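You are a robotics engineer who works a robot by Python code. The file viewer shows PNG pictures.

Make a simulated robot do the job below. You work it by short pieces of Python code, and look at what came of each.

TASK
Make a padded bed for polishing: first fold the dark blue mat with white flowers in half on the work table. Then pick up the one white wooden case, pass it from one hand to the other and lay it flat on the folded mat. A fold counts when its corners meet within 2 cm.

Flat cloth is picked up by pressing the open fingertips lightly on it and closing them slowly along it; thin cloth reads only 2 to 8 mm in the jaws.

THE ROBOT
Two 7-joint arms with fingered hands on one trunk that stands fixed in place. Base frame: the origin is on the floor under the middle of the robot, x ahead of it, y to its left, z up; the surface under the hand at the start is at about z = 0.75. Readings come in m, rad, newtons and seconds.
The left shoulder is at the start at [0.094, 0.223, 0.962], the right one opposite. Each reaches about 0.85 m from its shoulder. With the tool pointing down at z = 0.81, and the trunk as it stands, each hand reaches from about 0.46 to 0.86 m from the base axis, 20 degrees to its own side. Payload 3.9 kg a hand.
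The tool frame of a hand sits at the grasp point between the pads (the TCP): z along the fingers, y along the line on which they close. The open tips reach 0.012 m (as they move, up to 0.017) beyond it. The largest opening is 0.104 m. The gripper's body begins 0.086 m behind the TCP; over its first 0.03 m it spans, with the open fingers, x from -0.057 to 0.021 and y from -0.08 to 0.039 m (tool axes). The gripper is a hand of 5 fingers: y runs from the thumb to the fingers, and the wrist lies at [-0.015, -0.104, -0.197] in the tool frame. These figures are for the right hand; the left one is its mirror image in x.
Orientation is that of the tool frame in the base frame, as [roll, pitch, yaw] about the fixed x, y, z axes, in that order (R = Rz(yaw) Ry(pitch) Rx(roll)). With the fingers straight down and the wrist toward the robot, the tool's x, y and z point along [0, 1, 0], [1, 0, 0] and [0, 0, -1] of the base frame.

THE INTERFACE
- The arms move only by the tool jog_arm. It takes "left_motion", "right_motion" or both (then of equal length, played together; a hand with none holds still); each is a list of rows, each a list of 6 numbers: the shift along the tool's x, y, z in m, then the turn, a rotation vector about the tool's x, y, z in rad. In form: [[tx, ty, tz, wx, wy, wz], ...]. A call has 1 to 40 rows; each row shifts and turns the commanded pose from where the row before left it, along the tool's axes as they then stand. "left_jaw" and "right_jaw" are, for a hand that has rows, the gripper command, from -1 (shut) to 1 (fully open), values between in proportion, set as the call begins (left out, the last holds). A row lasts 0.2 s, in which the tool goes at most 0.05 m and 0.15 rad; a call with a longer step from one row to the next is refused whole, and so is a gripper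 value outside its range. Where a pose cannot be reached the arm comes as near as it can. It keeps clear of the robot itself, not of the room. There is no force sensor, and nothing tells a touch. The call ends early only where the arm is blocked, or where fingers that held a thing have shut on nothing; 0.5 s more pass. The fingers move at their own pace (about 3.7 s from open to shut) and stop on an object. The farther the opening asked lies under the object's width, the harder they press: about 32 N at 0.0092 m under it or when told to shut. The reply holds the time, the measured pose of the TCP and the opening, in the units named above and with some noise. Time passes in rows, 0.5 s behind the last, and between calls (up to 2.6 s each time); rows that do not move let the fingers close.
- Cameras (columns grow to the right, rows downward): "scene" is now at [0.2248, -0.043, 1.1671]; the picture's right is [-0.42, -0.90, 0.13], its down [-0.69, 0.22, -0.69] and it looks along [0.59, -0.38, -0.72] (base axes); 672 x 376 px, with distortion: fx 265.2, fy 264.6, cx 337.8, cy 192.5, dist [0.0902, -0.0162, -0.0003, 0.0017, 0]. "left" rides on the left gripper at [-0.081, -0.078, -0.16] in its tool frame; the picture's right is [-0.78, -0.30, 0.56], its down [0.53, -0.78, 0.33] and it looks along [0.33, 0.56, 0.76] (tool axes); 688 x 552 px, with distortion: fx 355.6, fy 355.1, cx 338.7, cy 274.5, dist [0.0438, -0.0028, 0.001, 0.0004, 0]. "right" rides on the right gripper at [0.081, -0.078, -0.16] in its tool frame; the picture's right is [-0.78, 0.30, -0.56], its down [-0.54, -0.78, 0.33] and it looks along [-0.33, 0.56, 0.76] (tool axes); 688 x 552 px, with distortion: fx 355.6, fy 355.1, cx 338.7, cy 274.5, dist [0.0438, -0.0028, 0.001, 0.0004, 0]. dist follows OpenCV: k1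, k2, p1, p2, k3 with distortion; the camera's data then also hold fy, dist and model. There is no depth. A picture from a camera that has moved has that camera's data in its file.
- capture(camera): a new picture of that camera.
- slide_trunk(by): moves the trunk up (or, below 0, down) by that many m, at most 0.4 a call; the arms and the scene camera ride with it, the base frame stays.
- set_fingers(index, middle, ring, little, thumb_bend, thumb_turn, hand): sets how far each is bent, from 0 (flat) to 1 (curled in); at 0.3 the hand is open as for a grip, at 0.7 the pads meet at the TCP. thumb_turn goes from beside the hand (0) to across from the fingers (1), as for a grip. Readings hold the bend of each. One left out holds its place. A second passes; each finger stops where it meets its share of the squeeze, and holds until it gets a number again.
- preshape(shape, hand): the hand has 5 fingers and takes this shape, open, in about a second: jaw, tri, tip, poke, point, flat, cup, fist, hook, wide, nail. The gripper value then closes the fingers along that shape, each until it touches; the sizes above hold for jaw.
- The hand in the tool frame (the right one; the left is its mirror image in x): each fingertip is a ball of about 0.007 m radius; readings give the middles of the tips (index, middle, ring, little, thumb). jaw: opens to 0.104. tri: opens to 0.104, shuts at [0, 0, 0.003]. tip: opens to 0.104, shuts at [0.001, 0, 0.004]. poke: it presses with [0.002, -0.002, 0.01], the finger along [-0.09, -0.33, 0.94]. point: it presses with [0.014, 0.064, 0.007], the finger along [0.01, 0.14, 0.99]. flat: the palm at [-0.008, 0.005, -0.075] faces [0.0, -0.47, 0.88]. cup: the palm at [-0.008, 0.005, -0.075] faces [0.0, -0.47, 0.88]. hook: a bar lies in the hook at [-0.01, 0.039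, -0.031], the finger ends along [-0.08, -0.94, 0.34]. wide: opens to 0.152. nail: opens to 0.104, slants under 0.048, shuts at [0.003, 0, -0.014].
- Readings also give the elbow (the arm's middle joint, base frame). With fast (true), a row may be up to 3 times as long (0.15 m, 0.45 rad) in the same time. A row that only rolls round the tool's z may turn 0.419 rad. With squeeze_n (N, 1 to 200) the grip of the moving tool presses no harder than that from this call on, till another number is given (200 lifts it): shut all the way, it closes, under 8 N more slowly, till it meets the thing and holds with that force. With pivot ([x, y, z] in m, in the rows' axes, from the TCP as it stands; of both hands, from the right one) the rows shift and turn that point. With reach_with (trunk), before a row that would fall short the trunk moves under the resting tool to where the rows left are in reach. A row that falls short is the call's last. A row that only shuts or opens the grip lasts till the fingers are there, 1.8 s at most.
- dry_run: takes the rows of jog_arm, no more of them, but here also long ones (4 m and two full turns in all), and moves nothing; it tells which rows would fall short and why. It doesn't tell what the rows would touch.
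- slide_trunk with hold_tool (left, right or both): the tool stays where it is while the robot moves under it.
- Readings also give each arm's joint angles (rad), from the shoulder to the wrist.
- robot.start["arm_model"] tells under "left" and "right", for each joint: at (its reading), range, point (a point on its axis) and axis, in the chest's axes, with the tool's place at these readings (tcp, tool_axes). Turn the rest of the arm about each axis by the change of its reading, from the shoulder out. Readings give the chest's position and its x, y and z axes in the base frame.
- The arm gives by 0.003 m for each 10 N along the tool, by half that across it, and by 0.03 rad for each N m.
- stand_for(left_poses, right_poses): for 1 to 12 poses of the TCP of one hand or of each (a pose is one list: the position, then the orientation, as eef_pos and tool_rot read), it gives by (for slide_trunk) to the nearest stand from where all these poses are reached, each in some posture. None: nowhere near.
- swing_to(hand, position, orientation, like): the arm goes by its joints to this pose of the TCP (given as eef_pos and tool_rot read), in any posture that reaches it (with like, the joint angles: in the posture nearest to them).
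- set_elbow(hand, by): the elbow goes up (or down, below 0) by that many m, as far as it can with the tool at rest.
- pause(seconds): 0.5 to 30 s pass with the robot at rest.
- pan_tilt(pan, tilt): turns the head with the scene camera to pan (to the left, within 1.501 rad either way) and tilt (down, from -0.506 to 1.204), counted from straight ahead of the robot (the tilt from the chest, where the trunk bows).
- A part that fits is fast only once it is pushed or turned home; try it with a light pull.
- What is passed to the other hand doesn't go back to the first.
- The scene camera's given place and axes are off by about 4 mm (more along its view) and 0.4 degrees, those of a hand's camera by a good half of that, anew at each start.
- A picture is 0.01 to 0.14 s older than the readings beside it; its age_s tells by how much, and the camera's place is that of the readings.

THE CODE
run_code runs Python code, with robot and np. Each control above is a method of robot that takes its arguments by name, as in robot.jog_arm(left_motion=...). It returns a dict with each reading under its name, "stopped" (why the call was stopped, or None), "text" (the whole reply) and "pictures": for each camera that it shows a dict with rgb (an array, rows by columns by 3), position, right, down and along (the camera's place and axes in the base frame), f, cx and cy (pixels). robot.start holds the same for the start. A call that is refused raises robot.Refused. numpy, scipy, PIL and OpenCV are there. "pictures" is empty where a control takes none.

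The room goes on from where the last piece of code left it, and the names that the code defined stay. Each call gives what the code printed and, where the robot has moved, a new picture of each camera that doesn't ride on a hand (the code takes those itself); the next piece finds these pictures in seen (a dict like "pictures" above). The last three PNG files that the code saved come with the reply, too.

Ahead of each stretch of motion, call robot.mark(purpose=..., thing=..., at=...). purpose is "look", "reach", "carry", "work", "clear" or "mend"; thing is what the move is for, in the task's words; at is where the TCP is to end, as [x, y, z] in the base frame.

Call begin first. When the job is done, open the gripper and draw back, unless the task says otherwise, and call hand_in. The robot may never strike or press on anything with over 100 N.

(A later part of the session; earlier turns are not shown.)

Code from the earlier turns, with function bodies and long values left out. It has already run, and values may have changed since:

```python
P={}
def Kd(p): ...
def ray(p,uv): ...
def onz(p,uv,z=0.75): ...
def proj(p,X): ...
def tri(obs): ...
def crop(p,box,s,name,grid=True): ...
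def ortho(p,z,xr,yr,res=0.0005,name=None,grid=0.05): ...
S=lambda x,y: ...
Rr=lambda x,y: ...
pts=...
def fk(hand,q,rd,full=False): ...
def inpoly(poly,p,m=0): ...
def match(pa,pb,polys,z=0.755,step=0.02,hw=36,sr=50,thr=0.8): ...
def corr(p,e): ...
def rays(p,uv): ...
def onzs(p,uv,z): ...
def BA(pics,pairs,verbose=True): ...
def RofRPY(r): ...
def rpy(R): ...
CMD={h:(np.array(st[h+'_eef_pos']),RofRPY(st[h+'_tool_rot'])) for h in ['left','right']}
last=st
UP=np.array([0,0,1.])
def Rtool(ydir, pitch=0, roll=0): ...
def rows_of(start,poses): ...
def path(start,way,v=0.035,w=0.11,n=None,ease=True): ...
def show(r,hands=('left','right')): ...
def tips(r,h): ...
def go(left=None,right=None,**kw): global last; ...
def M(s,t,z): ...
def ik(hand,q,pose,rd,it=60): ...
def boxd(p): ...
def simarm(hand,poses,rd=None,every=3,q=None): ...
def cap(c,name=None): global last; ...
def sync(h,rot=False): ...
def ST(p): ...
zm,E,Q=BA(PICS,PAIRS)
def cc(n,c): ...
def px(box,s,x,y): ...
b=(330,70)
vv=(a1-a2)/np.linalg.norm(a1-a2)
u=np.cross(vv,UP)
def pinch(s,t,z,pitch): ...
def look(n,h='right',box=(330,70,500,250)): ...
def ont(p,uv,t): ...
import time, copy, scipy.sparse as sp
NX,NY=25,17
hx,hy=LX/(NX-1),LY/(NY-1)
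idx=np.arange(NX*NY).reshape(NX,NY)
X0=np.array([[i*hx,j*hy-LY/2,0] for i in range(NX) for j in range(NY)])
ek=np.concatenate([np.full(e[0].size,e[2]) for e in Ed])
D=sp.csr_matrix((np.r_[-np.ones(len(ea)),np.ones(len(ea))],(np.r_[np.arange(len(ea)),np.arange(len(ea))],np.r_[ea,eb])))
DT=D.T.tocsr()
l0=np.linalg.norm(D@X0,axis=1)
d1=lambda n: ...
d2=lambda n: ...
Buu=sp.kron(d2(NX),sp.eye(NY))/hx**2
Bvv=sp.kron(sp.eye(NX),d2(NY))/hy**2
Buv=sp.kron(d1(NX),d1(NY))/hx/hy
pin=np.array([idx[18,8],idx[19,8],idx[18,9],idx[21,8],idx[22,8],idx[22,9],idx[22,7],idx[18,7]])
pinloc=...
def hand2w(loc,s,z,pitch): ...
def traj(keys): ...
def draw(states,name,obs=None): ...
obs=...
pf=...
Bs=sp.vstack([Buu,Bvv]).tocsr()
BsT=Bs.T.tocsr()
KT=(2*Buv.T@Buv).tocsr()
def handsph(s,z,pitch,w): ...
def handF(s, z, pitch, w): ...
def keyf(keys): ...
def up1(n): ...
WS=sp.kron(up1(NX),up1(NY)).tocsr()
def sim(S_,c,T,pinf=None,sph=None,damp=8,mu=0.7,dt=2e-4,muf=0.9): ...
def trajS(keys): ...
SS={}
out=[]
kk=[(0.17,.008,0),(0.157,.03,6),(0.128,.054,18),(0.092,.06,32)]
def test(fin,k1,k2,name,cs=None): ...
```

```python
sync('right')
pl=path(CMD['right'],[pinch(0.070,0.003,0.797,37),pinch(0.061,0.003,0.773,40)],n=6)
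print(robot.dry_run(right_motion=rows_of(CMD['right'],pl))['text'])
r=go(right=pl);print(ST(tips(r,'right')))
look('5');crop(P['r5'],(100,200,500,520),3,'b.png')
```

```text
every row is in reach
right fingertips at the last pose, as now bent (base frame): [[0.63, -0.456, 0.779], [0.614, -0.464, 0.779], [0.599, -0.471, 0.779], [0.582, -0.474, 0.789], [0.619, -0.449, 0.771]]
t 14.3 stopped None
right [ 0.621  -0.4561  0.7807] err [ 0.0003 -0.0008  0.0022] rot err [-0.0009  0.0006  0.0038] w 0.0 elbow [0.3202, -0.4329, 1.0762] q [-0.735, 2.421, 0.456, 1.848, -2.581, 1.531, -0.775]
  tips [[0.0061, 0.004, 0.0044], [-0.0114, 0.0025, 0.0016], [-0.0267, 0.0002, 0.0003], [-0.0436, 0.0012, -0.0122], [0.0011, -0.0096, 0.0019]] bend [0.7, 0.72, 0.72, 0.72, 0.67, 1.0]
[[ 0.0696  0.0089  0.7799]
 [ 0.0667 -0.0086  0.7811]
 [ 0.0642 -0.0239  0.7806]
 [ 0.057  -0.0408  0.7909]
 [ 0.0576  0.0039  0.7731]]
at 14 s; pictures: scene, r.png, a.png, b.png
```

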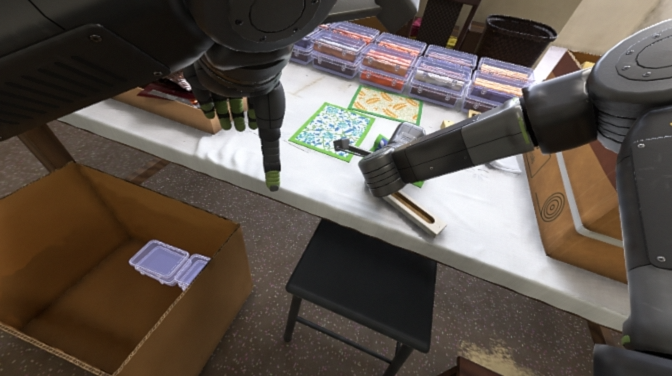

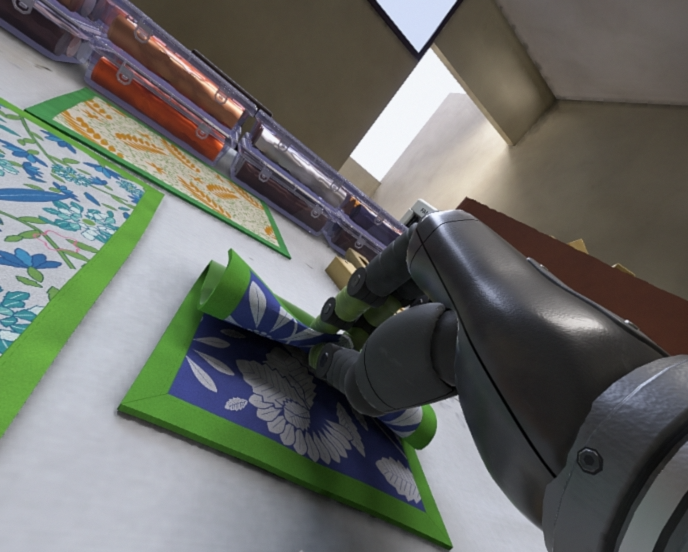

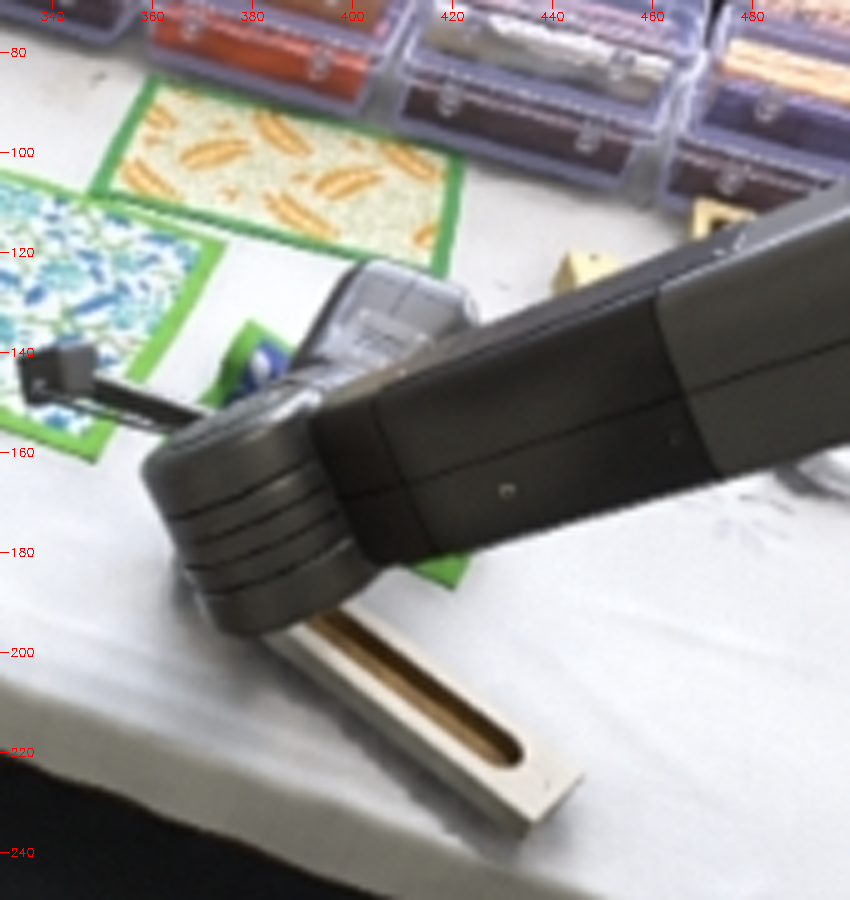

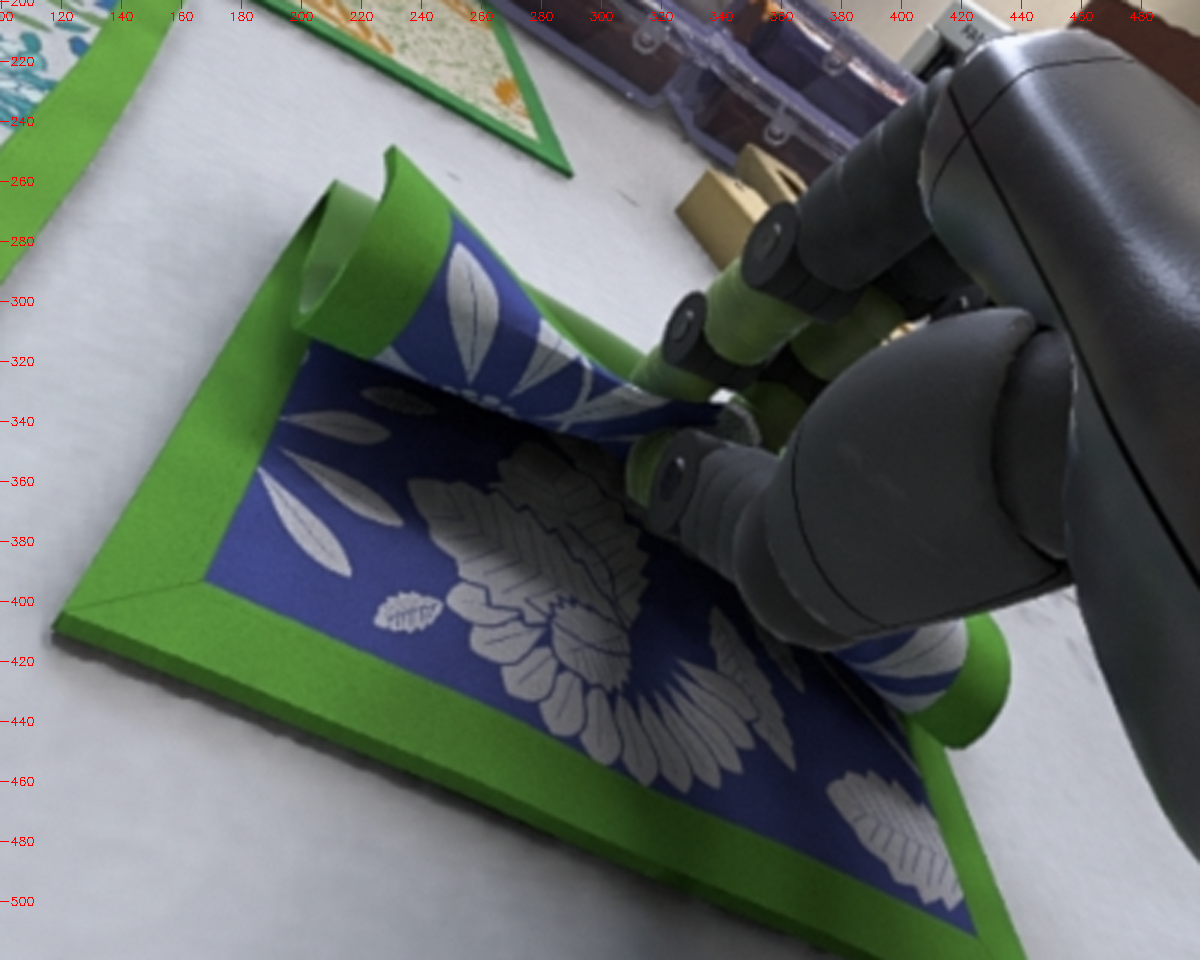

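```python
sync('right')
def fing(s,t,z,pitch,fy):
    R=Rtool(u,pitch);return (M(s,t,z)-R@np.array([0,fy,0.004]),R)
pit=[35,28,22,17,13.5,11,9.5,8.5,8]
pl=[fing(0.069-0.008*(i+1)/9,0.003,0.7795-0.0055*(i+1)/9,pit[i],0.005+0.028*(i+1)/9) for i in range(9)]
r=go(right=pl,right_jaw=-0.02);print(ST(tips(r,'right')))
look('6');crop(P['r6'],(100,200,500,552),3,'b.png')
```

```text
t 16.6 stopped None
right [ 0.6002 -0.4262  0.7719] err [-0.0005  0.0002 -0.0015] rot err [-0.0052 -0.0012  0.0018] w 0.0514 elbow [0.2778, -0.4634, 1.0888] q [-0.585, 2.283, 0.579, 1.777, -2.047, 1.241, -1.218]
  tips [[0.0054, 0.0328, 0.0041], [-0.0108, 0.0328, 0.0043], [-0.0286, 0.0327, -0.0003], [-0.0432, 0.035, -0.012], [0.0004, -0.0349, 0.0032]] bend [0.5, 0.5, 0.5, 0.5, 0.5, 1.0]
[[ 0.0603  0.0082  0.7726]
 [ 0.0604 -0.008   0.7724]
 [ 0.0597 -0.0258  0.777 ]
 [ 0.0603 -0.0404  0.7889]
 [-0.0068  0.003   0.7637]]
at 17 s; pictures: scene, r.png, a.png, b.png
```

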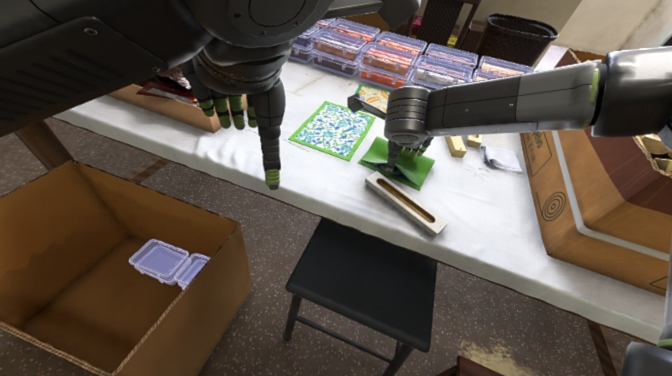

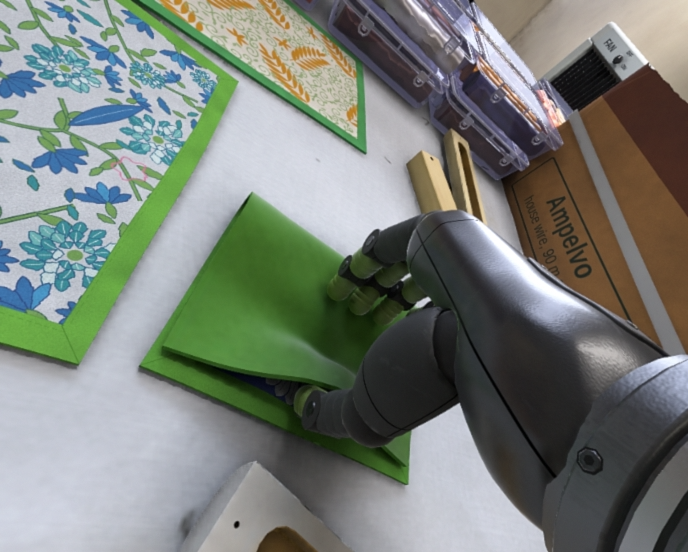

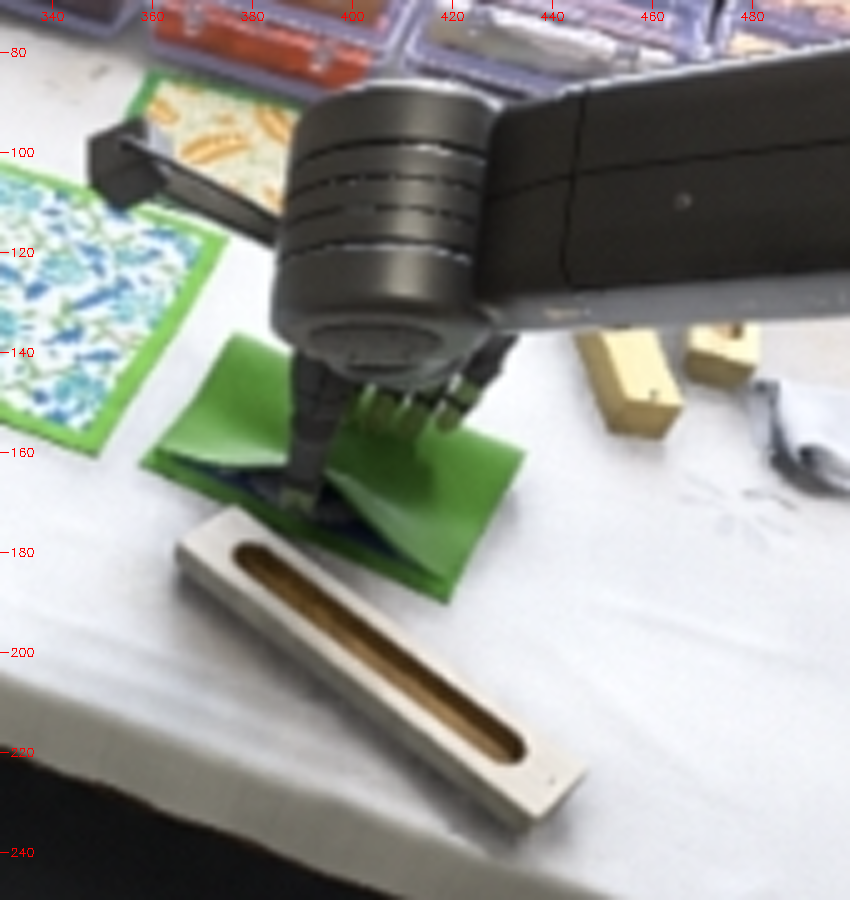

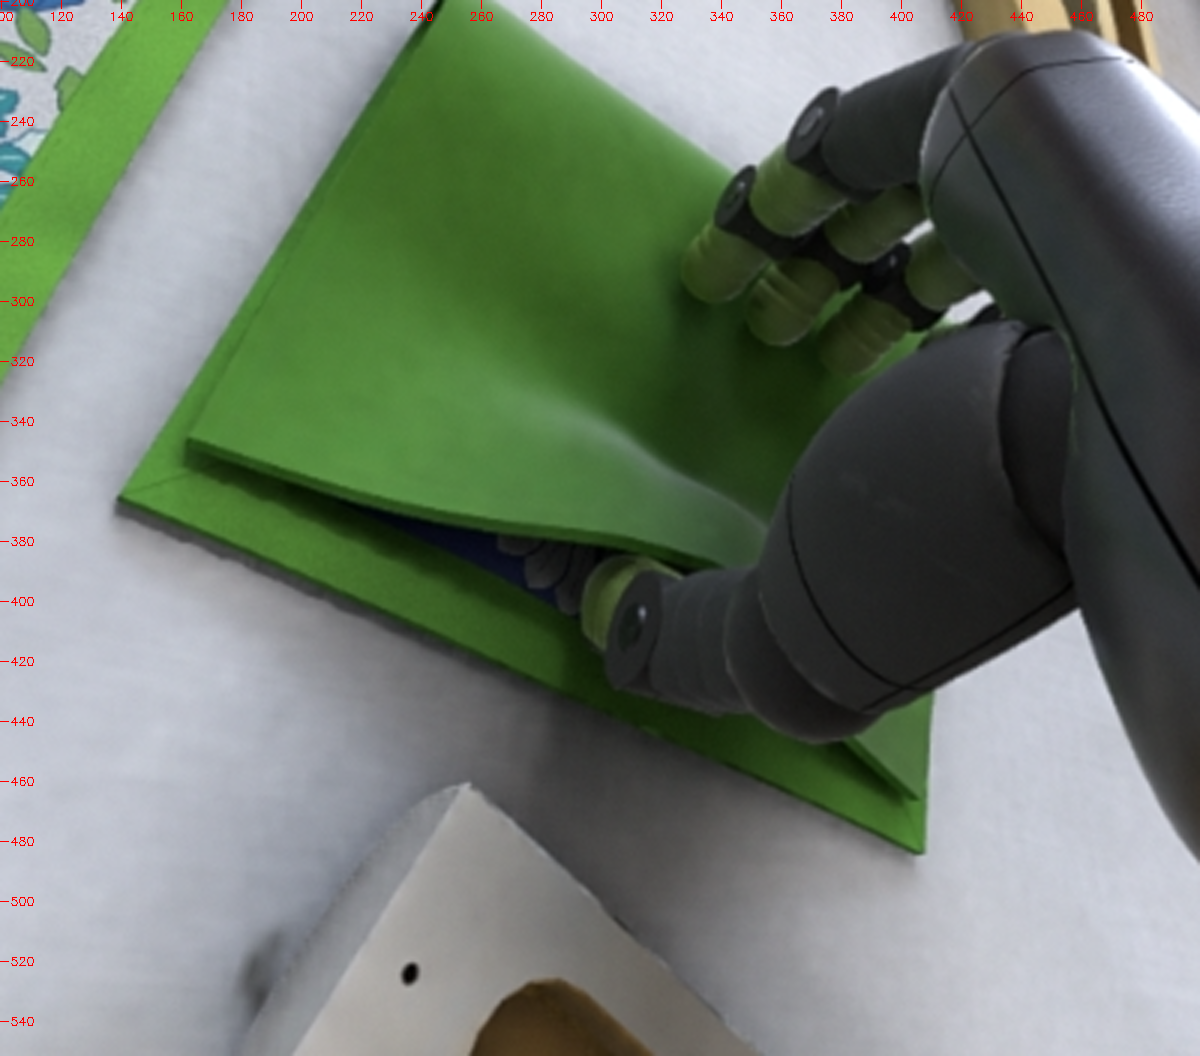

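```python
q=cc('r6','right');b6=(100,200)
for n,xy,z in [('botL',(117,498),zm+.001),('botR',(924,852),zm+.001),('topL',(187,438),zm+.005),('topR',(919,797),zm+.005)]:
    print(n,ST(onz(q,px(b6,3,*xy),z)))
h1,e=tri([(q,px(b6,3,410,973)),(Q['r0'],pts['hole1'][1]),(Q['s0'],pts['hole1'][0])]);print('hole1',h1,e)
cB,e=tri([(q,px(b6,3,468,783)),(Q['r0'],pts['caseB'][1]),(Q['s0'],pts['caseB'][0])]);print('B',cB,e,ST(cB))
zc=h1[2]
CC={k:onz(Q['r0'],pts[k][1],zc) for k in ['caseA','caseB','caseC','caseD','hole1','hole2']}
for k in CC: print(k,CC[k],ST(CC[k]))
cen=(CC['hole1']+CC['hole2'])/2;ca=CC['hole1']-CC['hole2'];ca/=np.linalg.norm(ca);print(cen,ca)
crop(P['scene'],(355,160,460,245),10,'a.png');crop(P['left'],(640,130,688,200),12,'b.png');crop(P['r6'],(150,440,380,552),5,'c.png')
```

```text
botL [[-0.0194  0.0798  0.7516]]
botR [[-0.0154 -0.0791  0.7516]]
topL [[-0.0093  0.0766  0.7556]]
topR [[-0.0082 -0.0729  0.7556]]
hole1 [ 0.5664 -0.3432  0.7706] [np.float64(0.00013872018030068776), np.float64(0.00024315467825758872), np.float64(0.00030290656476911584)]
B [ 0.5789 -0.3601  0.7692] [np.float64(0.00019978449730670368), np.float64(0.0003149600574299287), np.float64(0.00040300116741274615)] [[-0.0392  0.0228  0.7692]]
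caseA [ 0.5666 -0.3225  0.7706] [[-0.0772  0.0341  0.7706]]
caseB [ 0.5779 -0.3604  0.7706] [[-0.0395  0.0218  0.7706]]
caseC [ 0.4044 -0.4186  0.7706] [[-0.0904 -0.154   0.7706]]
caseD [ 0.3915 -0.3812  0.7706] [[-0.1285 -0.1433  0.7706]]
hole1 [ 0.5667 -0.3431  0.7706] [[-0.0601  0.0224  0.7706]]
hole2 [ 0.4037 -0.3974  0.7706] [[-0.1081 -0.1425  0.7706]]
[ 0.4852 -0.3703  0.7706] [0.9487 0.3161 0.    ]
at 17 s; pictures: a.png, b.png, c.png
```

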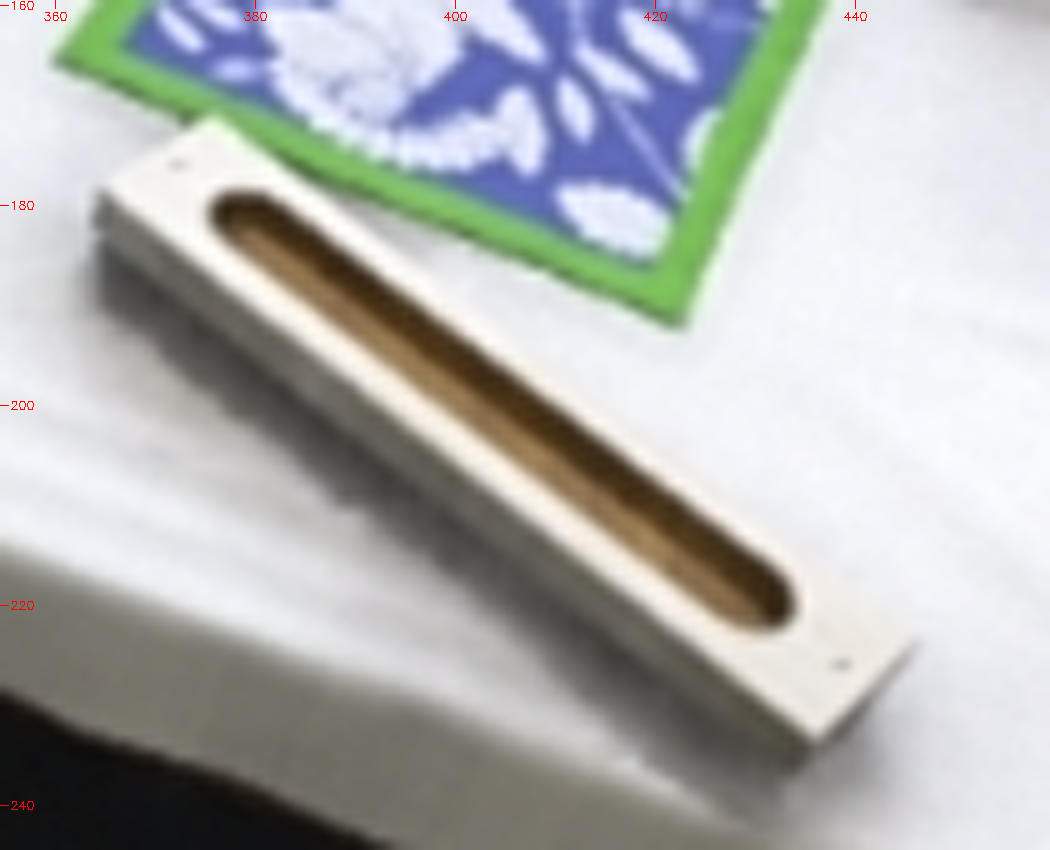

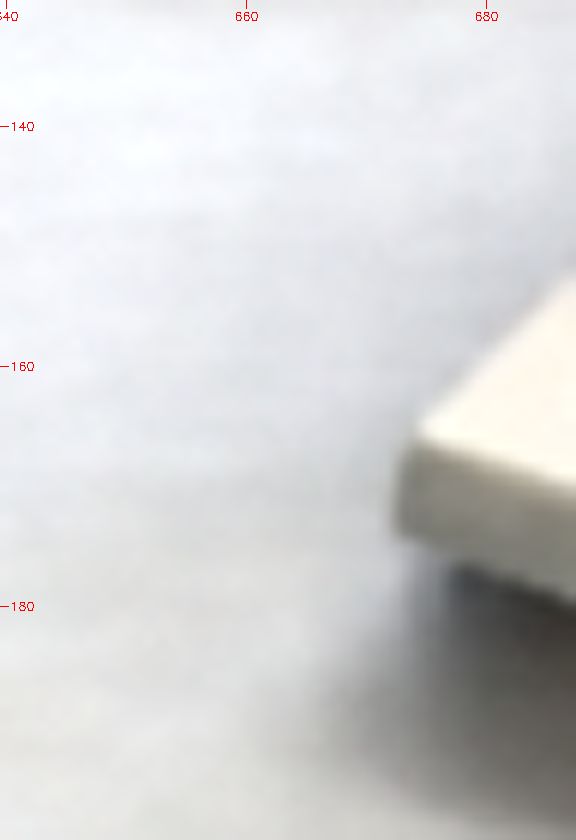

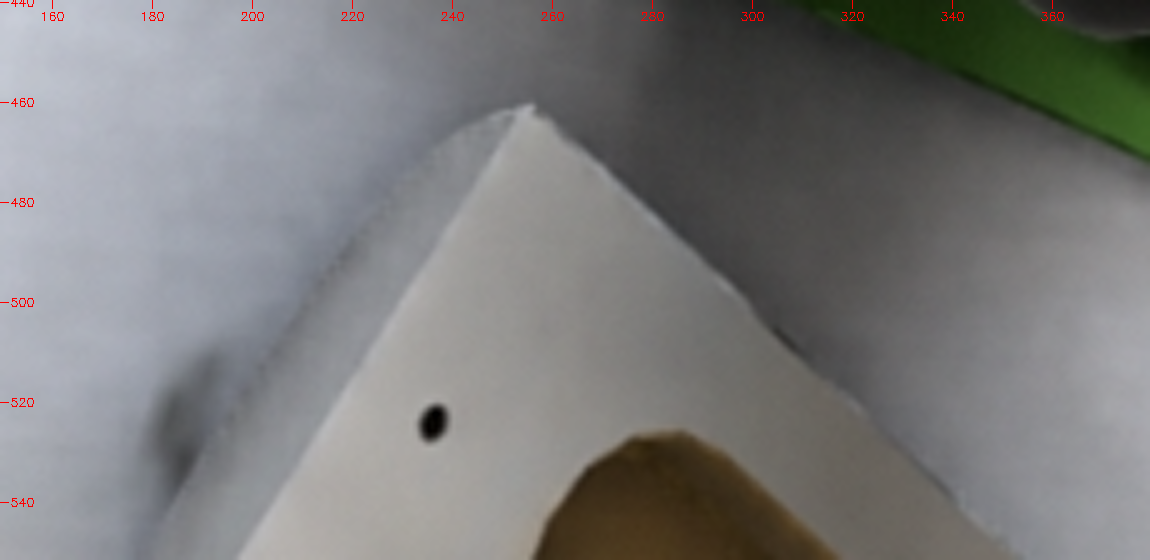

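```python
nn=np.cross(ca,UP)
def pose6(ps): return [float(x) for x in list(ps[0])+list(rpy(ps[1]))]
def lgrasp(off,pitch,roll,z=0.767):
    p=cen+ca*off;p[2]=z;return (p,Rtool(nn,pitch,-roll))
rpark=(np.array([0.55,-0.58,0.93]),Rtool(u,0,10))
for off,pt,rl in [(0.055,7,15),(0.05,7,10),(0.05,7,5),(0.05,7,0),(0.04,7,10),(0.03,7,10),(0.03,7,15)]:
    g=lgrasp(off,pt,rl)
    w=g[0]+g[1]@np.array([0.015,-0.104,-0.197])
    print(off,pt,rl,'wrist d %.3f'%np.linalg.norm(w-[0.094,0.223,0.962]),robot.stand_for(left_poses=[pose6(g)])['text'])
    print('   ',robot.dry_run(left_motion=rows_of(CMD['left'],[CMD['left'],(g[0]+[0,0,0.08],g[1]),g]),right_motion=rows_of(CMD['right'],[rpark]*3))['text'].split('\nleft finger')[0])
for n in '3456':
    print(n,(proj(cc('s'+n,'scene'),cc('r'+n,'right')['position'])[0]+.5-[330,70])*5)
print(max(np.linalg.norm(np.subtract(*fk('left',[1,0,0,a,0,0,0],last,True)[2][[5,1]])) for a in np.linspace(0.035,0.8,20)))
```

```text
0.055 7 15 wrist d 0.638 by: None
    left hand would fall short: row 2, 3 (row 2: joint 2 at its end (1 is at the shoulder); short by 0.034 m and 0.157 rad; no clear posture reaches the last pose from here; it does with the tool turned by [-0.227, -0.454, 0.14] rad about the base axes; with reach_with the robot looks for a place from which the rows are in reach)
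0.05 7 10 wrist d 0.627 by: None
    left hand would fall short: row 2, 3 (row 2: joint 2 at its end (1 is at the shoulder); short by 0.033 m and 0.14 rad; no clear posture reaches the last pose from here; it does with the tool turned by [-0.122, -0.227, 0.052] rad about the base axes; with reach_with the robot looks for a place from which the rows are in reach)
0.05 7 5 wrist d 0.620 by: None
    left hand would fall short: row 2, 3 (row 2: joint 2 at its end (1 is at the shoulder); short by 0.033 m and 0.14 rad; no clear posture reaches the last pose from here; it does with the tool turned by [-0.122, -0.227, 0.035] rad about the base axes; with reach_with the robot looks for a place from which the rows are in reach)
0.05 7 0 wrist d 0.612 by: None
    left hand would fall short: row 2, 3 (row 2: joint 2 at its end (1 is at the shoulder); short by 0.033 m and 0.14 rad; no clear posture reaches the last pose from here; it does with the tool turned by [-0.122, -0.227, 0.017] rad about the base axes; with reach_with the robot looks for a place from which the rows are in reach)
0.04 7 10 wrist d 0.623 by: None
    left hand would fall short: row 2, 3 (row 2: joint 2 at its end (1 is at the shoulder); short by 0.032 m and 0.14 rad; no clear posture reaches the last pose from here; it does with the tool turned by [-0.122, -0.227, 0.052] rad about the base axes; with reach_with the robot looks for a place from which the rows are in reach)
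0.03 7 10 wrist d 0.619 by: None
    left hand would fall short: row 2, 3 (row 2: joint 2 at its end (1 is at the shoulder); short by 0.032 m and 0.14 rad; no clear posture reaches the last pose from here; it does with the tool turned by [-0.122, -0.227, 0.052] rad about the base axes; with reach_with the robot looks for a place from which the rows are in reach)
0.03 7 15 wrist d 0.627 by: None
    left hand would fall short: row 2, 3 (row 2: joint 2 at its end (1 is at the shoulder); short by 0.032 m and 0.14 rad; no clear posture reaches the last pose from here; it does with the tool turned by [-0.122, -0.227, 0.07] rad about the base axes; with reach_with the robot looks for a place from which the rows are in reach)
3 [317.9283  44.165 ]
4 [150.7683 190.6681]
5 [ 73.1189 367.7271]
6 [141.02   175.7239]
0.6312450180571465
at 17 s; pictures: scene
```

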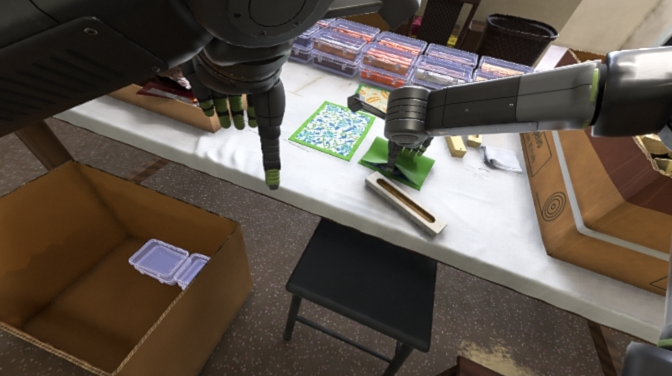

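```python
for off in [0.05,0.065]:
  for rl in [0,10,18,25,32]:
    s=''
    for pt in [6,9,12,15,18,21]:
        g=lgrasp(off,pt,rl,0.769)
        s+='  %d:%s'%(pt,robot.stand_for(left_poses=[pose6(g)])['by'])
    print(off,rl,s)
```

```text
0.05 0   6:None  9:None  12:None  15:0.0  18:0.0  21:0.0
0.05 10   6:None  9:None  12:None  15:None  18:-0.1  21:0.0
0.05 18   6:None  9:None  12:None  15:None  18:-0.1  21:None
0.05 25   6:None  9:None  12:None  15:None  18:None  21:None
0.05 32   6:None  9:None  12:None  15:None  18:None  21:None
0.065 0   6:None  9:None  12:None  15:0.0  18:0.0  21:0.0
0.065 10   6:None  9:None  12:None  15:None  18:None  21:None
0.065 18   6:None  9:None  12:None  15:None  18:None  21:None
0.065 25   6:None  9:None  12:None  15:None  18:None  21:None
0.065 32   6:None  9:None  12:None  15:None  18:None  21:None
at 17 s; pictures: scene
```

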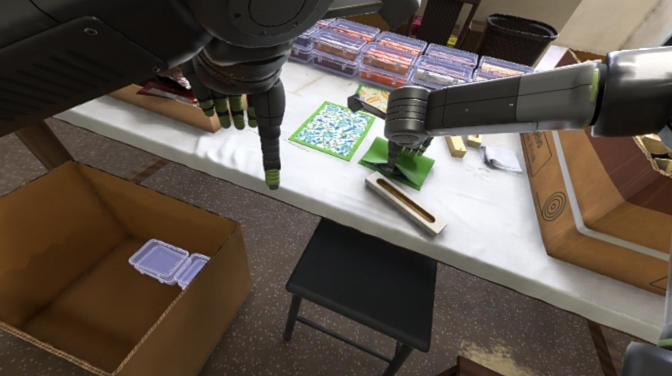

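```python
def lgrasp(off,pitch,roll,sh=0,z=0.767):
    p=cen+ca*off;p[2]=z;R=Rtool(nn,pitch,-roll);return (p-R[:,1]*sh,R)
def dl(g):
    t=robot.dry_run(left_motion=rows_of(CMD['left'],[CMD['left'],(g[0]-0.06*g[1][:,2]-0.02*nn,g[1]),(g[0]+[0,0,0.025],g[1]),g]),right_motion=rows_of(CMD['right'],[rpark]*4))['text'].split('\nleft finger')[0]
    return t[:135]
for off,rl in [(0.045,0),(0.045,5),(0.045,-5),(0.03,0),(0.03,5)]:
  for pt,sh in [(14,0),(10,0.015),(8,0.018),(8,0.022),(6,0.022)]:
    g=lgrasp(off,pt,rl,sh)
    q_,e=ik('left',last['left_joint angles'],g,last,400)
    print(off,rl,pt,sh,np.round(g[0]+g[1]@np.array([0.015,-0.104,-0.197]),3),'e%.4f'%e,np.round(q_,2),dl(g))
```

```text
0.045 0 14 0 [ 0.495 -0.21   0.933] e0.0017 [ 1.8  -0.4  -1.57  0.88  1.46 -0.66  0.06] left hand would fall short: row 4 (row 4: joint 2 at its end (1 is at the shoulder); short by 0.016 m and 0.0 rad; another posture of t
0.045 0 10 0.015 [ 0.494 -0.208  0.94 ] e0.0001 [ 1.74 -0.4  -1.44  0.89  1.34 -0.82  0.04] every row is in reach
0.045 0 8 0.018 [ 0.495 -0.211  0.945] e0.0018 [ 1.83 -0.4  -1.57  0.88  1.5  -0.77  0.05] left hand would fall short: row 4 (row 4: joint 2 at its end (1 is at the shoulder); short by 0.008 m and 0.0 rad; another posture of t
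0.045 0 8 0.022 [ 0.494 -0.207  0.945] e0.0001 [ 1.73 -0.4  -1.4   0.9   1.3  -0.88  0.03] every row is in reach
0.045 0 6 0.022 [ 0.496 -0.213  0.95 ] e0.0038 [ 1.84 -0.4  -1.57  0.88  1.51 -0.81  0.05] left hand would fall short: row 3, 4 (row 3: joint 2 at its end (1 is at the shoulder); short by 0.006 m and 0.0 rad; no clear posture 
0.045 5 14 0 [ 0.512 -0.205  0.931] e0.0031 [ 1.8  -0.4  -1.57  0.83  1.64 -0.66 -0.07] left hand would fall short: row 3, 4 (row 3: joint 2 at its end (1 is at the shoulder); short by 0.003 m and 0.0 rad; no clear posture 
0.045 5 10 0.015 [ 0.511 -0.203  0.938] e0.0004 [ 1.82 -0.4  -1.57  0.83  1.65 -0.74 -0.06] every row is in reach
0.045 5 8 0.018 [ 0.512 -0.206  0.943] e0.0029 [ 1.83 -0.4  -1.57  0.83  1.65 -0.77 -0.05] left hand would fall short: row 3, 4 (row 3: joint 2 at its end (1 is at the shoulder); short by 0.004 m and 0.0 rad; no clear posture 
0.045 5 8 0.022 [ 0.51  -0.202  0.943] e0.0001 [ 1.77 -0.4  -1.47  0.83  1.52 -0.83 -0.05] every row is in reach
0.045 5 6 0.022 [ 0.512 -0.208  0.948] e0.0048 [ 1.84 -0.4  -1.57  0.83  1.65 -0.8  -0.04] left hand would fall short: row 3, 4 (row 3: joint 2 at its end (1 is at the shoulder); short by 0.008 m and 0.0 rad; no clear posture 
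0.045 -5 14 0 [ 0.479 -0.216  0.934] e0.0016 [ 1.8  -0.4  -1.57  0.94  1.28 -0.68  0.18] left hand would fall short: row 4 (row 4: joint 2 at its end (1 is at the shoulder); short by 0.008 m and 0.0 rad; another posture of t
0.045 -5 10 0.015 [ 0.478 -0.213  0.941] e0.0001 [ 1.74 -0.4  -1.44  0.95  1.18 -0.84  0.13] every row is in reach
0.045 -5 8 0.018 [ 0.479 -0.216  0.946] e0.0017 [ 1.83 -0.4  -1.57  0.94  1.34 -0.79  0.15] left hand would fall short: row 4 (row 4: joint 2 at its end (1 is at the shoulder); short by 0.006 m and 0.0 rad; another posture of t
0.045 -5 8 0.022 [ 0.478 -0.212  0.945] e0.0000 [ 1.72 -0.4  -1.41  0.95  1.16 -0.9   0.11] every row is in reach
0.045 -5 6 0.022 [ 0.48  -0.218  0.95 ] e0.0037 [ 1.84 -0.4  -1.57  0.94  1.36 -0.82  0.14] left hand would fall short: row 3, 4 (row 3: joint 2 at its end (1 is at the shoulder); short by 0.007 m and 0.0 rad; another posture o
0.03 0 14 0 [ 0.481 -0.215  0.933] e0.0016 [ 1.8  -0.4  -1.57  0.93  1.4  -0.67  0.14] left hand would fall short: row 4 (row 4: joint 2 at its end (1 is at the shoulder); short by 0.008 m and 0.0 rad; another posture of t
0.03 0 10 0.015 [ 0.48  -0.212  0.94 ] e0.0001 [ 1.74 -0.4  -1.44  0.94  1.29 -0.82  0.11] every row is in reach
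0.03 0 8 0.018 [ 0.481 -0.215  0.945] e0.0017 [ 1.83 -0.4  -1.57  0.93  1.45 -0.78  0.12] left hand would fall short: row 4 (row 4: joint 2 at its end (1 is at the shoulder); short by 0.006 m and 0.0 rad; another posture of t
0.03 0 8 0.022 [ 0.48  -0.212  0.945] e0.0001 [ 1.72 -0.4  -1.4   0.95  1.26 -0.89  0.1 ] every row is in reach
0.03 0 6 0.022 [ 0.482 -0.218  0.95 ] e0.0037 [ 1.84 -0.4  -1.57  0.93  1.46 -0.81  0.12] left hand would fall short: row 3, 4 (row 3: joint 2 at its end (1 is at the shoulder); short by 0.006 m and 0.0 rad; no clear posture 
0.03 5 14 0 [ 0.497 -0.21   0.931] e0.0023 [ 1.8  -0.4  -1.57  0.87  1.58 -0.65  0.01] left hand would fall short: row 4 (row 4: joint 2 at its end (1 is at the shoulder); short by 0.013 m and 0.0 rad; another posture of t
0.03 5 10 0.015 [ 0.496 -0.207  0.938] e0.0001 [ 1.76 -0.4  -1.47  0.88  1.47 -0.79  0.02] every row is in reach
0.03 5 8 0.018 [ 0.497 -0.21   0.943] e0.0022 [ 1.83 -0.4  -1.57  0.88  1.6  -0.77  0.02] left hand would fall short: row 4 (row 4: joint 2 at its end (1 is at the shoulder); short by 0.013 m and 0.0 rad; another posture of t
0.03 5 8 0.022 [ 0.496 -0.207  0.943] e0.0001 [ 1.73 -0.4  -1.42  0.89  1.41 -0.86  0.02] every row is in reach
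0.03 5 6 0.022 [ 0.498 -0.212  0.948] e0.0040 [ 1.84 -0.4  -1.57  0.88  1.61 -0.8   0.03] left hand would fall short: row 3, 4 (row 3: joint 2 at its end (1 is at the shoulder); short by 0.007 m and 0.0 rad; no clear posture
at 17 s; pictures: scene
```

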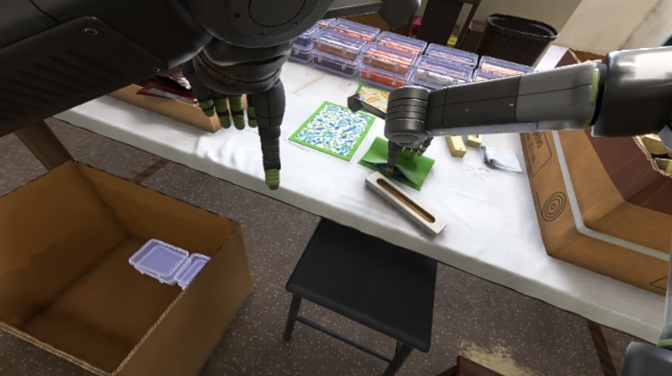

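```python
def hand_spheres(hand,ps):
    S_=[([0,-.045,0],.01),([0,-.05,-.03],.012),([0.003,-.045,-.06],.02),([0.003,-.035,-.09],.022)]
    for x in (.006,-.011,-.028,-.043): S_+=[([x,.05,0],.009),([x,.058,-.03],.011),([x,.035,-.06],.014)]
    S_+=[([x,y,z],.026) for x in (-.002,-.032) for y,z in ((.008,-.08),(-.02,-.105))]
    S_+=[([-.015,-.05,-.135],.038),([-.015,-.075,-.16],.04),([-.015,-.104,-.197],.052),([.085,-.085,-.17],.02),([.06,-.075,-.158],.009),([.04,-.07,-.152],.009)]
    c=np.array([s[0] for s in S_])*([-1,1,1] if hand=='left' else [1,1,1])
    return ps[0]+c@ps[1].T,np.array([s[1] for s in S_])
def gap(pl_,pr_):
    a,ra=hand_spheres('left',pl_);b_,rb=hand_spheres('right',pr_)
    d=np.linalg.norm(a[:,None]-b_[None],axis=2)-ra[:,None]-rb[None]
    return round(float(d.min()),3),tuple(int(k) for k in np.unravel_index(d.argmin(),d.shape))
def mul(A,B): return (A[0]+A[1]@B[0],A[1]@B[1])
def inv(A): return (-A[1].T@A[0],A[1].T)
def caseframe(p,ax): 
    ax=np.array([ax[0],ax[1],0.]);ax/=np.linalg.norm(ax);return (np.array(p,float),np.array([ax,np.cross(UP,ax),UP]).T)
C0=caseframe([cen[0],cen[1],0.772],ca)   # origin: middle of the top face
GL=lgrasp(0.047,8.5,4,0.0235,0.7675);TL=mul(inv(C0),GL)
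def rrel(off,pitch,roll,dz=-0.003): return (np.array([off,0,dz]),Rtool([0,-1],pitch,roll))
CH=caseframe([0.572,-0.325,0.845],vv)
for off,pt,rl in [(-0.055,-1,12),(-0.05,0,12),(-0.05,0,15),(-0.055,0,15),(-0.055,-2,10),(-0.045,-1,14)]:
    print(off,pt,rl,gap(mul(CH,TL),mul(CH,rrel(off,pt,rl))))
TR=rrel(-0.052,-1,13);HL=mul(CH,TL);HR=mul(CH,TR)
WAIT=(HR[0]-0.06*vv+0.06*u+0.065*UP,HR[1]);print(WAIT[0])
PRE=(GL[0]+0.06*UP-0.012*nn,GL[1])
pa=path(CMD['left'],[PRE,GL]);pb=path(GL,[(GL[0]+0.03*UP-0.008*nn,GL[1]),HL])
print(min(gap(k,WAIT) for k in pa+pb),min(gap(HL,k) for k in path(WAIT,[(HR[0]+0.035*UP-0.008*vv,HR[1]),HR])))
sync('right');p0,R0=CMD['right']
pr=[(p0+u*a+UP*b_,R0) for a,b_ in [(-0.003,0.002),(-0.006,0.005),(-0.008,0.011),(-0.010,0.021),(-0.012,0.036)]]
pr+=path(pr[-1],[(p0-0.02*u-0.012*vv+0.07*UP,Rtool(u,6,3)),WAIT],n=7)
print(robot.dry_run(right_motion=rows_of(CMD['right'],pr))['text'][:60])
simarm('right',pr+path(WAIT,[HR]),every=4)
print(robot.dry_run(left_motion=rows_of(CMD['left'],[CMD['left']]+pa+pb+[HL]),right_motion=rows_of(CMD['right'],[WAIT]*(1+len(pa+pb))+[HR]))['text'])
```

```text
-0.055 -1 12 (0.022, (23, 23))
-0.05 0 12 (0.019, (23, 22))
-0.05 0 15 (0.019, (23, 23))
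-0.055 0 15 (0.018, (23, 23))
-0.055 -2 10 (0.022, (23, 22))
-0.045 -1 14 (0.022, (23, 22))
[ 0.514  -0.4381  0.907 ]
(0.044, (6, 0)) (0.022, (23, 23))
every row is in reach
right fingertips at the last pose, as 
0 [ 0.598 -0.424  0.774] e0.000 [-0.58  2.28  0.58  1.78 -2.04  1.24 -1.21] elb [ 0.278 -0.465  1.088] wr [ 0.512 -0.325  0.955] box 0.162
4 [ 0.593 -0.416  0.808] e0.000 [-0.5   2.28  0.6   1.81 -1.99  1.29 -1.26] elb [ 0.268 -0.465  1.102] wr [ 0.507 -0.317  0.989] box 0.173
8 [ 0.556 -0.421  0.873] e0.000 [-0.25  2.08  0.61  1.91 -1.88  1.36 -1.4 ] elb [ 0.2   -0.504  1.096] wr [ 0.458 -0.35   1.061] box 0.162
12 [ 0.517 -0.421  0.894] e0.000 [-0.08  1.89  0.61  2.02 -1.85  1.44 -1.46] elb [ 0.154 -0.53   1.062] wr [ 0.411 -0.371  1.084] box 0.147
15 [ 0.529 -0.355  0.842] e0.000 [-0.28  2.08  0.62  2.12 -1.89  1.33 -1.14] elb [ 0.203 -0.504  1.094] wr [ 0.423 -0.305  1.033] box 0.162
every row is in reach
left fingertips at the last pose, as now bent (base frame): [[0.624, -0.329, 0.845], [0.639, -0.32, 0.843], [0.653, -0.311, 0.846], [0.663, -0.297, 0.863], [0.563, -0.23, 0.828]]
right fingertips at the last pose, as now bent (base frame): [[0.554, -0.377, 0.839], [0.541, -0.387, 0.835], [0.526, -0.397, 0.835], [0.513, -0.408, 0.843], [0.511, -0.326, 0.84]]
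at 17 s; pictures: scene
```

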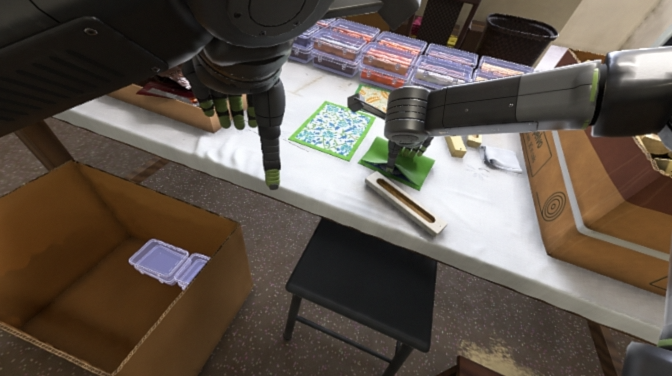

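```python
robot.mark(purpose='clear',thing='dark blue mat with white flowers',at=[float(x) for x in WAIT[0]])
r=go(right=pr,right_jaw=0.44)
look('7');crop(P['r7'],(0,150,420,552),3,'b.png')
```

```text
t 19.5 stopped None
right [ 0.514  -0.4351  0.9084] err [-0.      0.003   0.0014] rot err [0.0028 0.0005 0.0075] w 0.0737 elbow [0.1429, -0.5335, 1.0599] q [-0.037, 1.871, 0.616, 1.988, -1.831, 1.466, -1.529]
  tips [[0.0052, 0.0442, 0.0041], [-0.0112, 0.0441, 0.0037], [-0.0281, 0.0448, 0.0007], [-0.0429, 0.0474, -0.0143], [0.0006, -0.0445, 0.0035]] bend [0.41, 0.41, 0.41, 0.41, 0.42, 0.99]
at 20 s; pictures: scene, r.png, a.png, b.png
```

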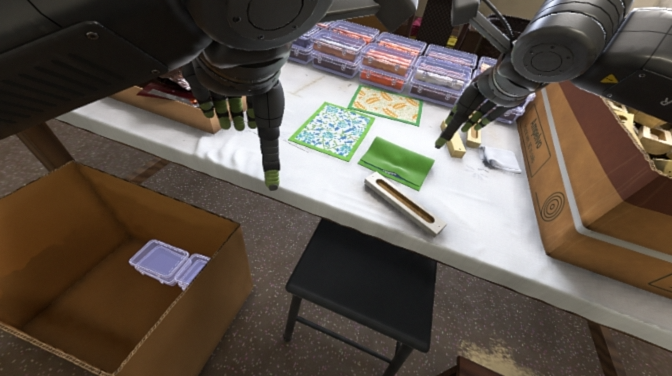

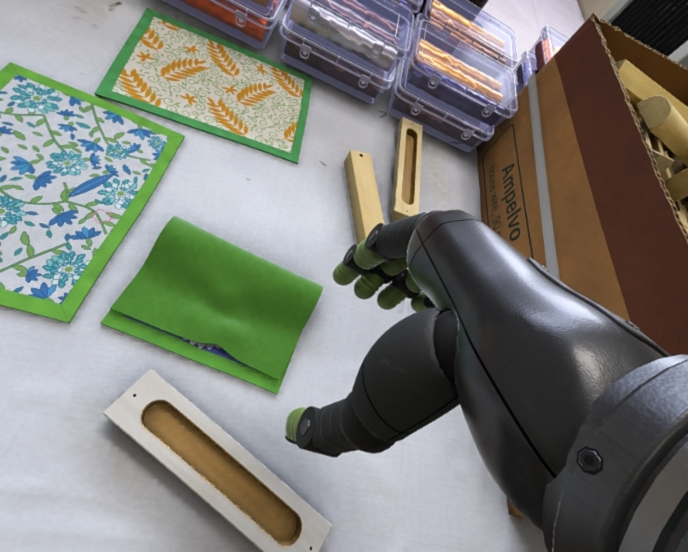

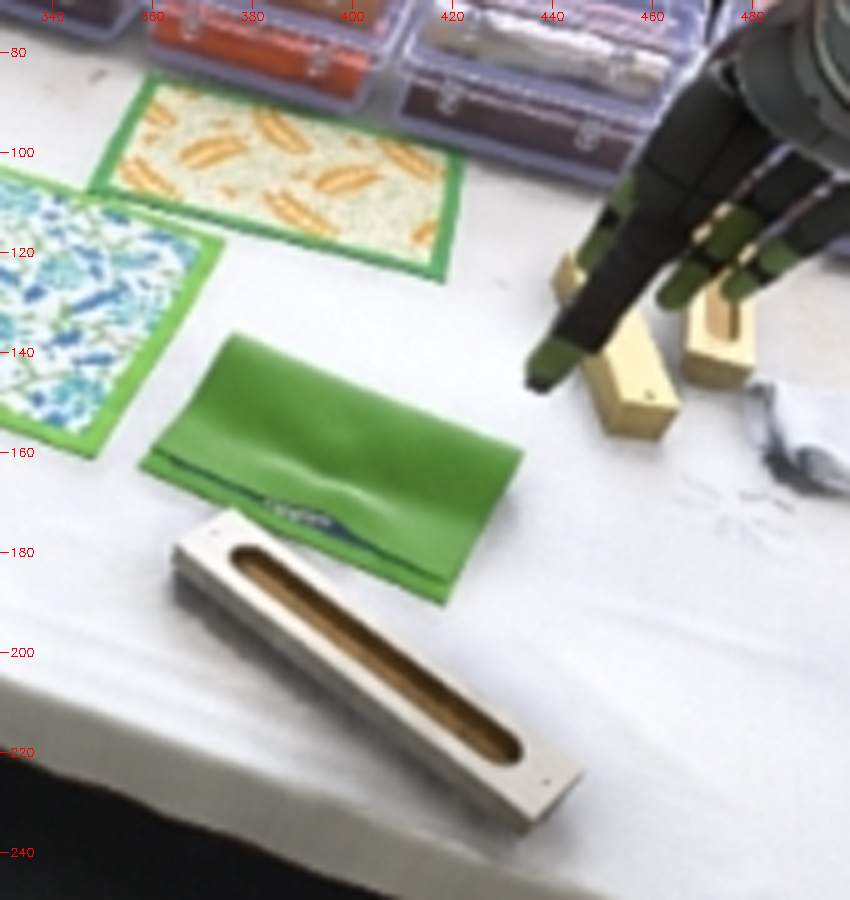

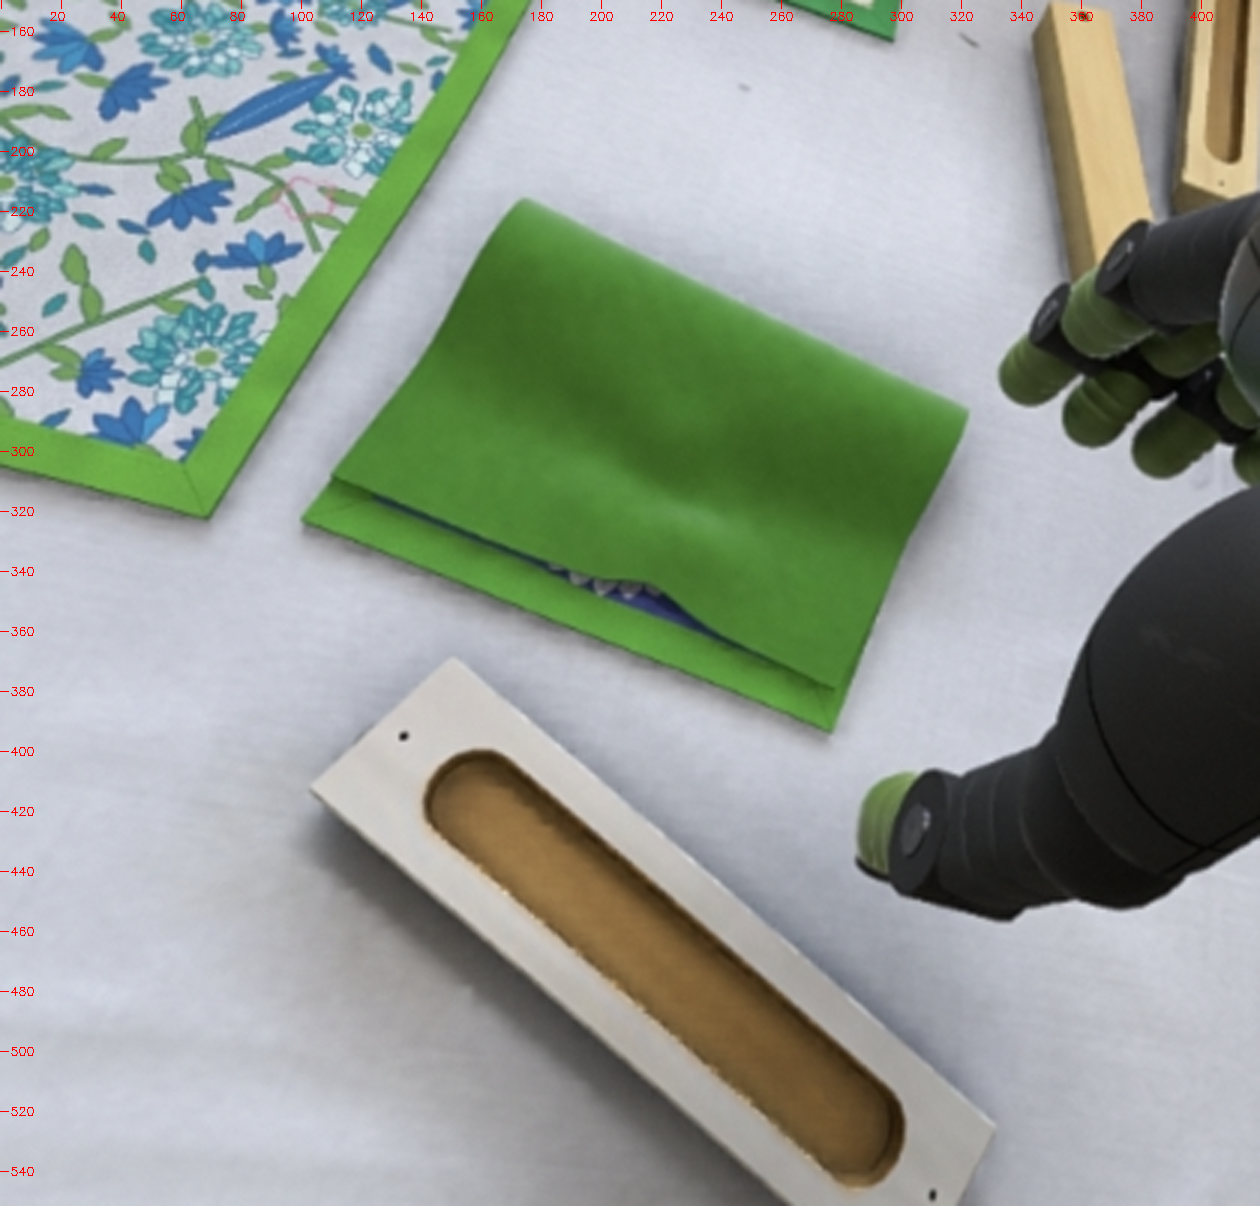

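```python
q=cc('r7','right');qs=cc('s7','scene');b7=(0,150)
K7={}
for n,xy,xs,z in [('botL',(301,519),(138,465),zm+.001),('botR',(832,732),(445,604),zm+.001),('topL',(332,474),(152,447),zm+.004),('topR',(836,687),(448,580),zm+.004)]:
    K7[n]=onz(q,px(b7,3,*xy),z)
    print(n,ST(K7[n]),ST(onz(qs,px(b,5,*xs),z)),ST(tri([(q,px(b7,3,*xy)),(qs,px(b,5,*xs))])[0]))
print(np.linalg.norm(K7['botL']-K7['topL']),np.linalg.norm(K7['botR']-K7['topR']))
for n,xy,xs in [('foldL',(524,198),(234,332)),('foldR',(969,410),(525,452)),('h1',(403,736),(216,533)),('h2',(932,1195),(546,782)),('A',(309,790),(174,547)),('B',(455,656),(232,508)),('C',(997,1126),(584,772))]:
    X,e=tri([(q,px(b7,3,*xy)),(qs,px(b,5,*xs))]);print(n,X,ST(X),round(e[0],4))
crop(P['r7'],(85,285,145,345),14,'a.png');crop(P['r7'],(245,350,305,410),14,'b.png')
```

```text
botL [[-0.0199  0.0783  0.7516]] [[-0.0183  0.079   0.7516]] [[-0.0203  0.078   0.7532]]
botR [[-0.0165 -0.08    0.7516]] [[-0.0152 -0.0783  0.7516]] [[-0.017  -0.079   0.7533]]
topL [[-0.0065  0.0783  0.7546]] [[-0.0051  0.0786  0.7546]] [[-0.0069  0.078   0.756 ]]
topR [[-0.0048 -0.0754  0.7546]] [[-0.0026 -0.0744  0.7546]] [[-0.0054 -0.0748  0.757 ]]
0.013757575334863227 0.01295755312072728
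foldL [ 0.7018 -0.4349  0.7682] [[0.0923 0.0813 0.7682]] 0.0009
foldR [ 0.5725 -0.5276  0.7687] [[ 0.095  -0.0777  0.7687]] 0.0008
h1 [ 0.565  -0.3428  0.7718] [[-0.0613  0.0212  0.7718]] 0.0001
h2 [ 0.4029 -0.3968  0.772 ] [[-0.1091 -0.1428  0.772 ]] 0.0008
A [ 0.5649 -0.322   0.769 ] [[-0.0785  0.033   0.769 ]] 0.0002
B [ 0.5777 -0.3597  0.7708] [[-0.0402  0.0221  0.7708]] 0.0008
C [ 0.4027 -0.418   0.7693] [[-0.0918 -0.155   0.7693]] 0.0014
at 20 s; pictures: a.png, b.png
```

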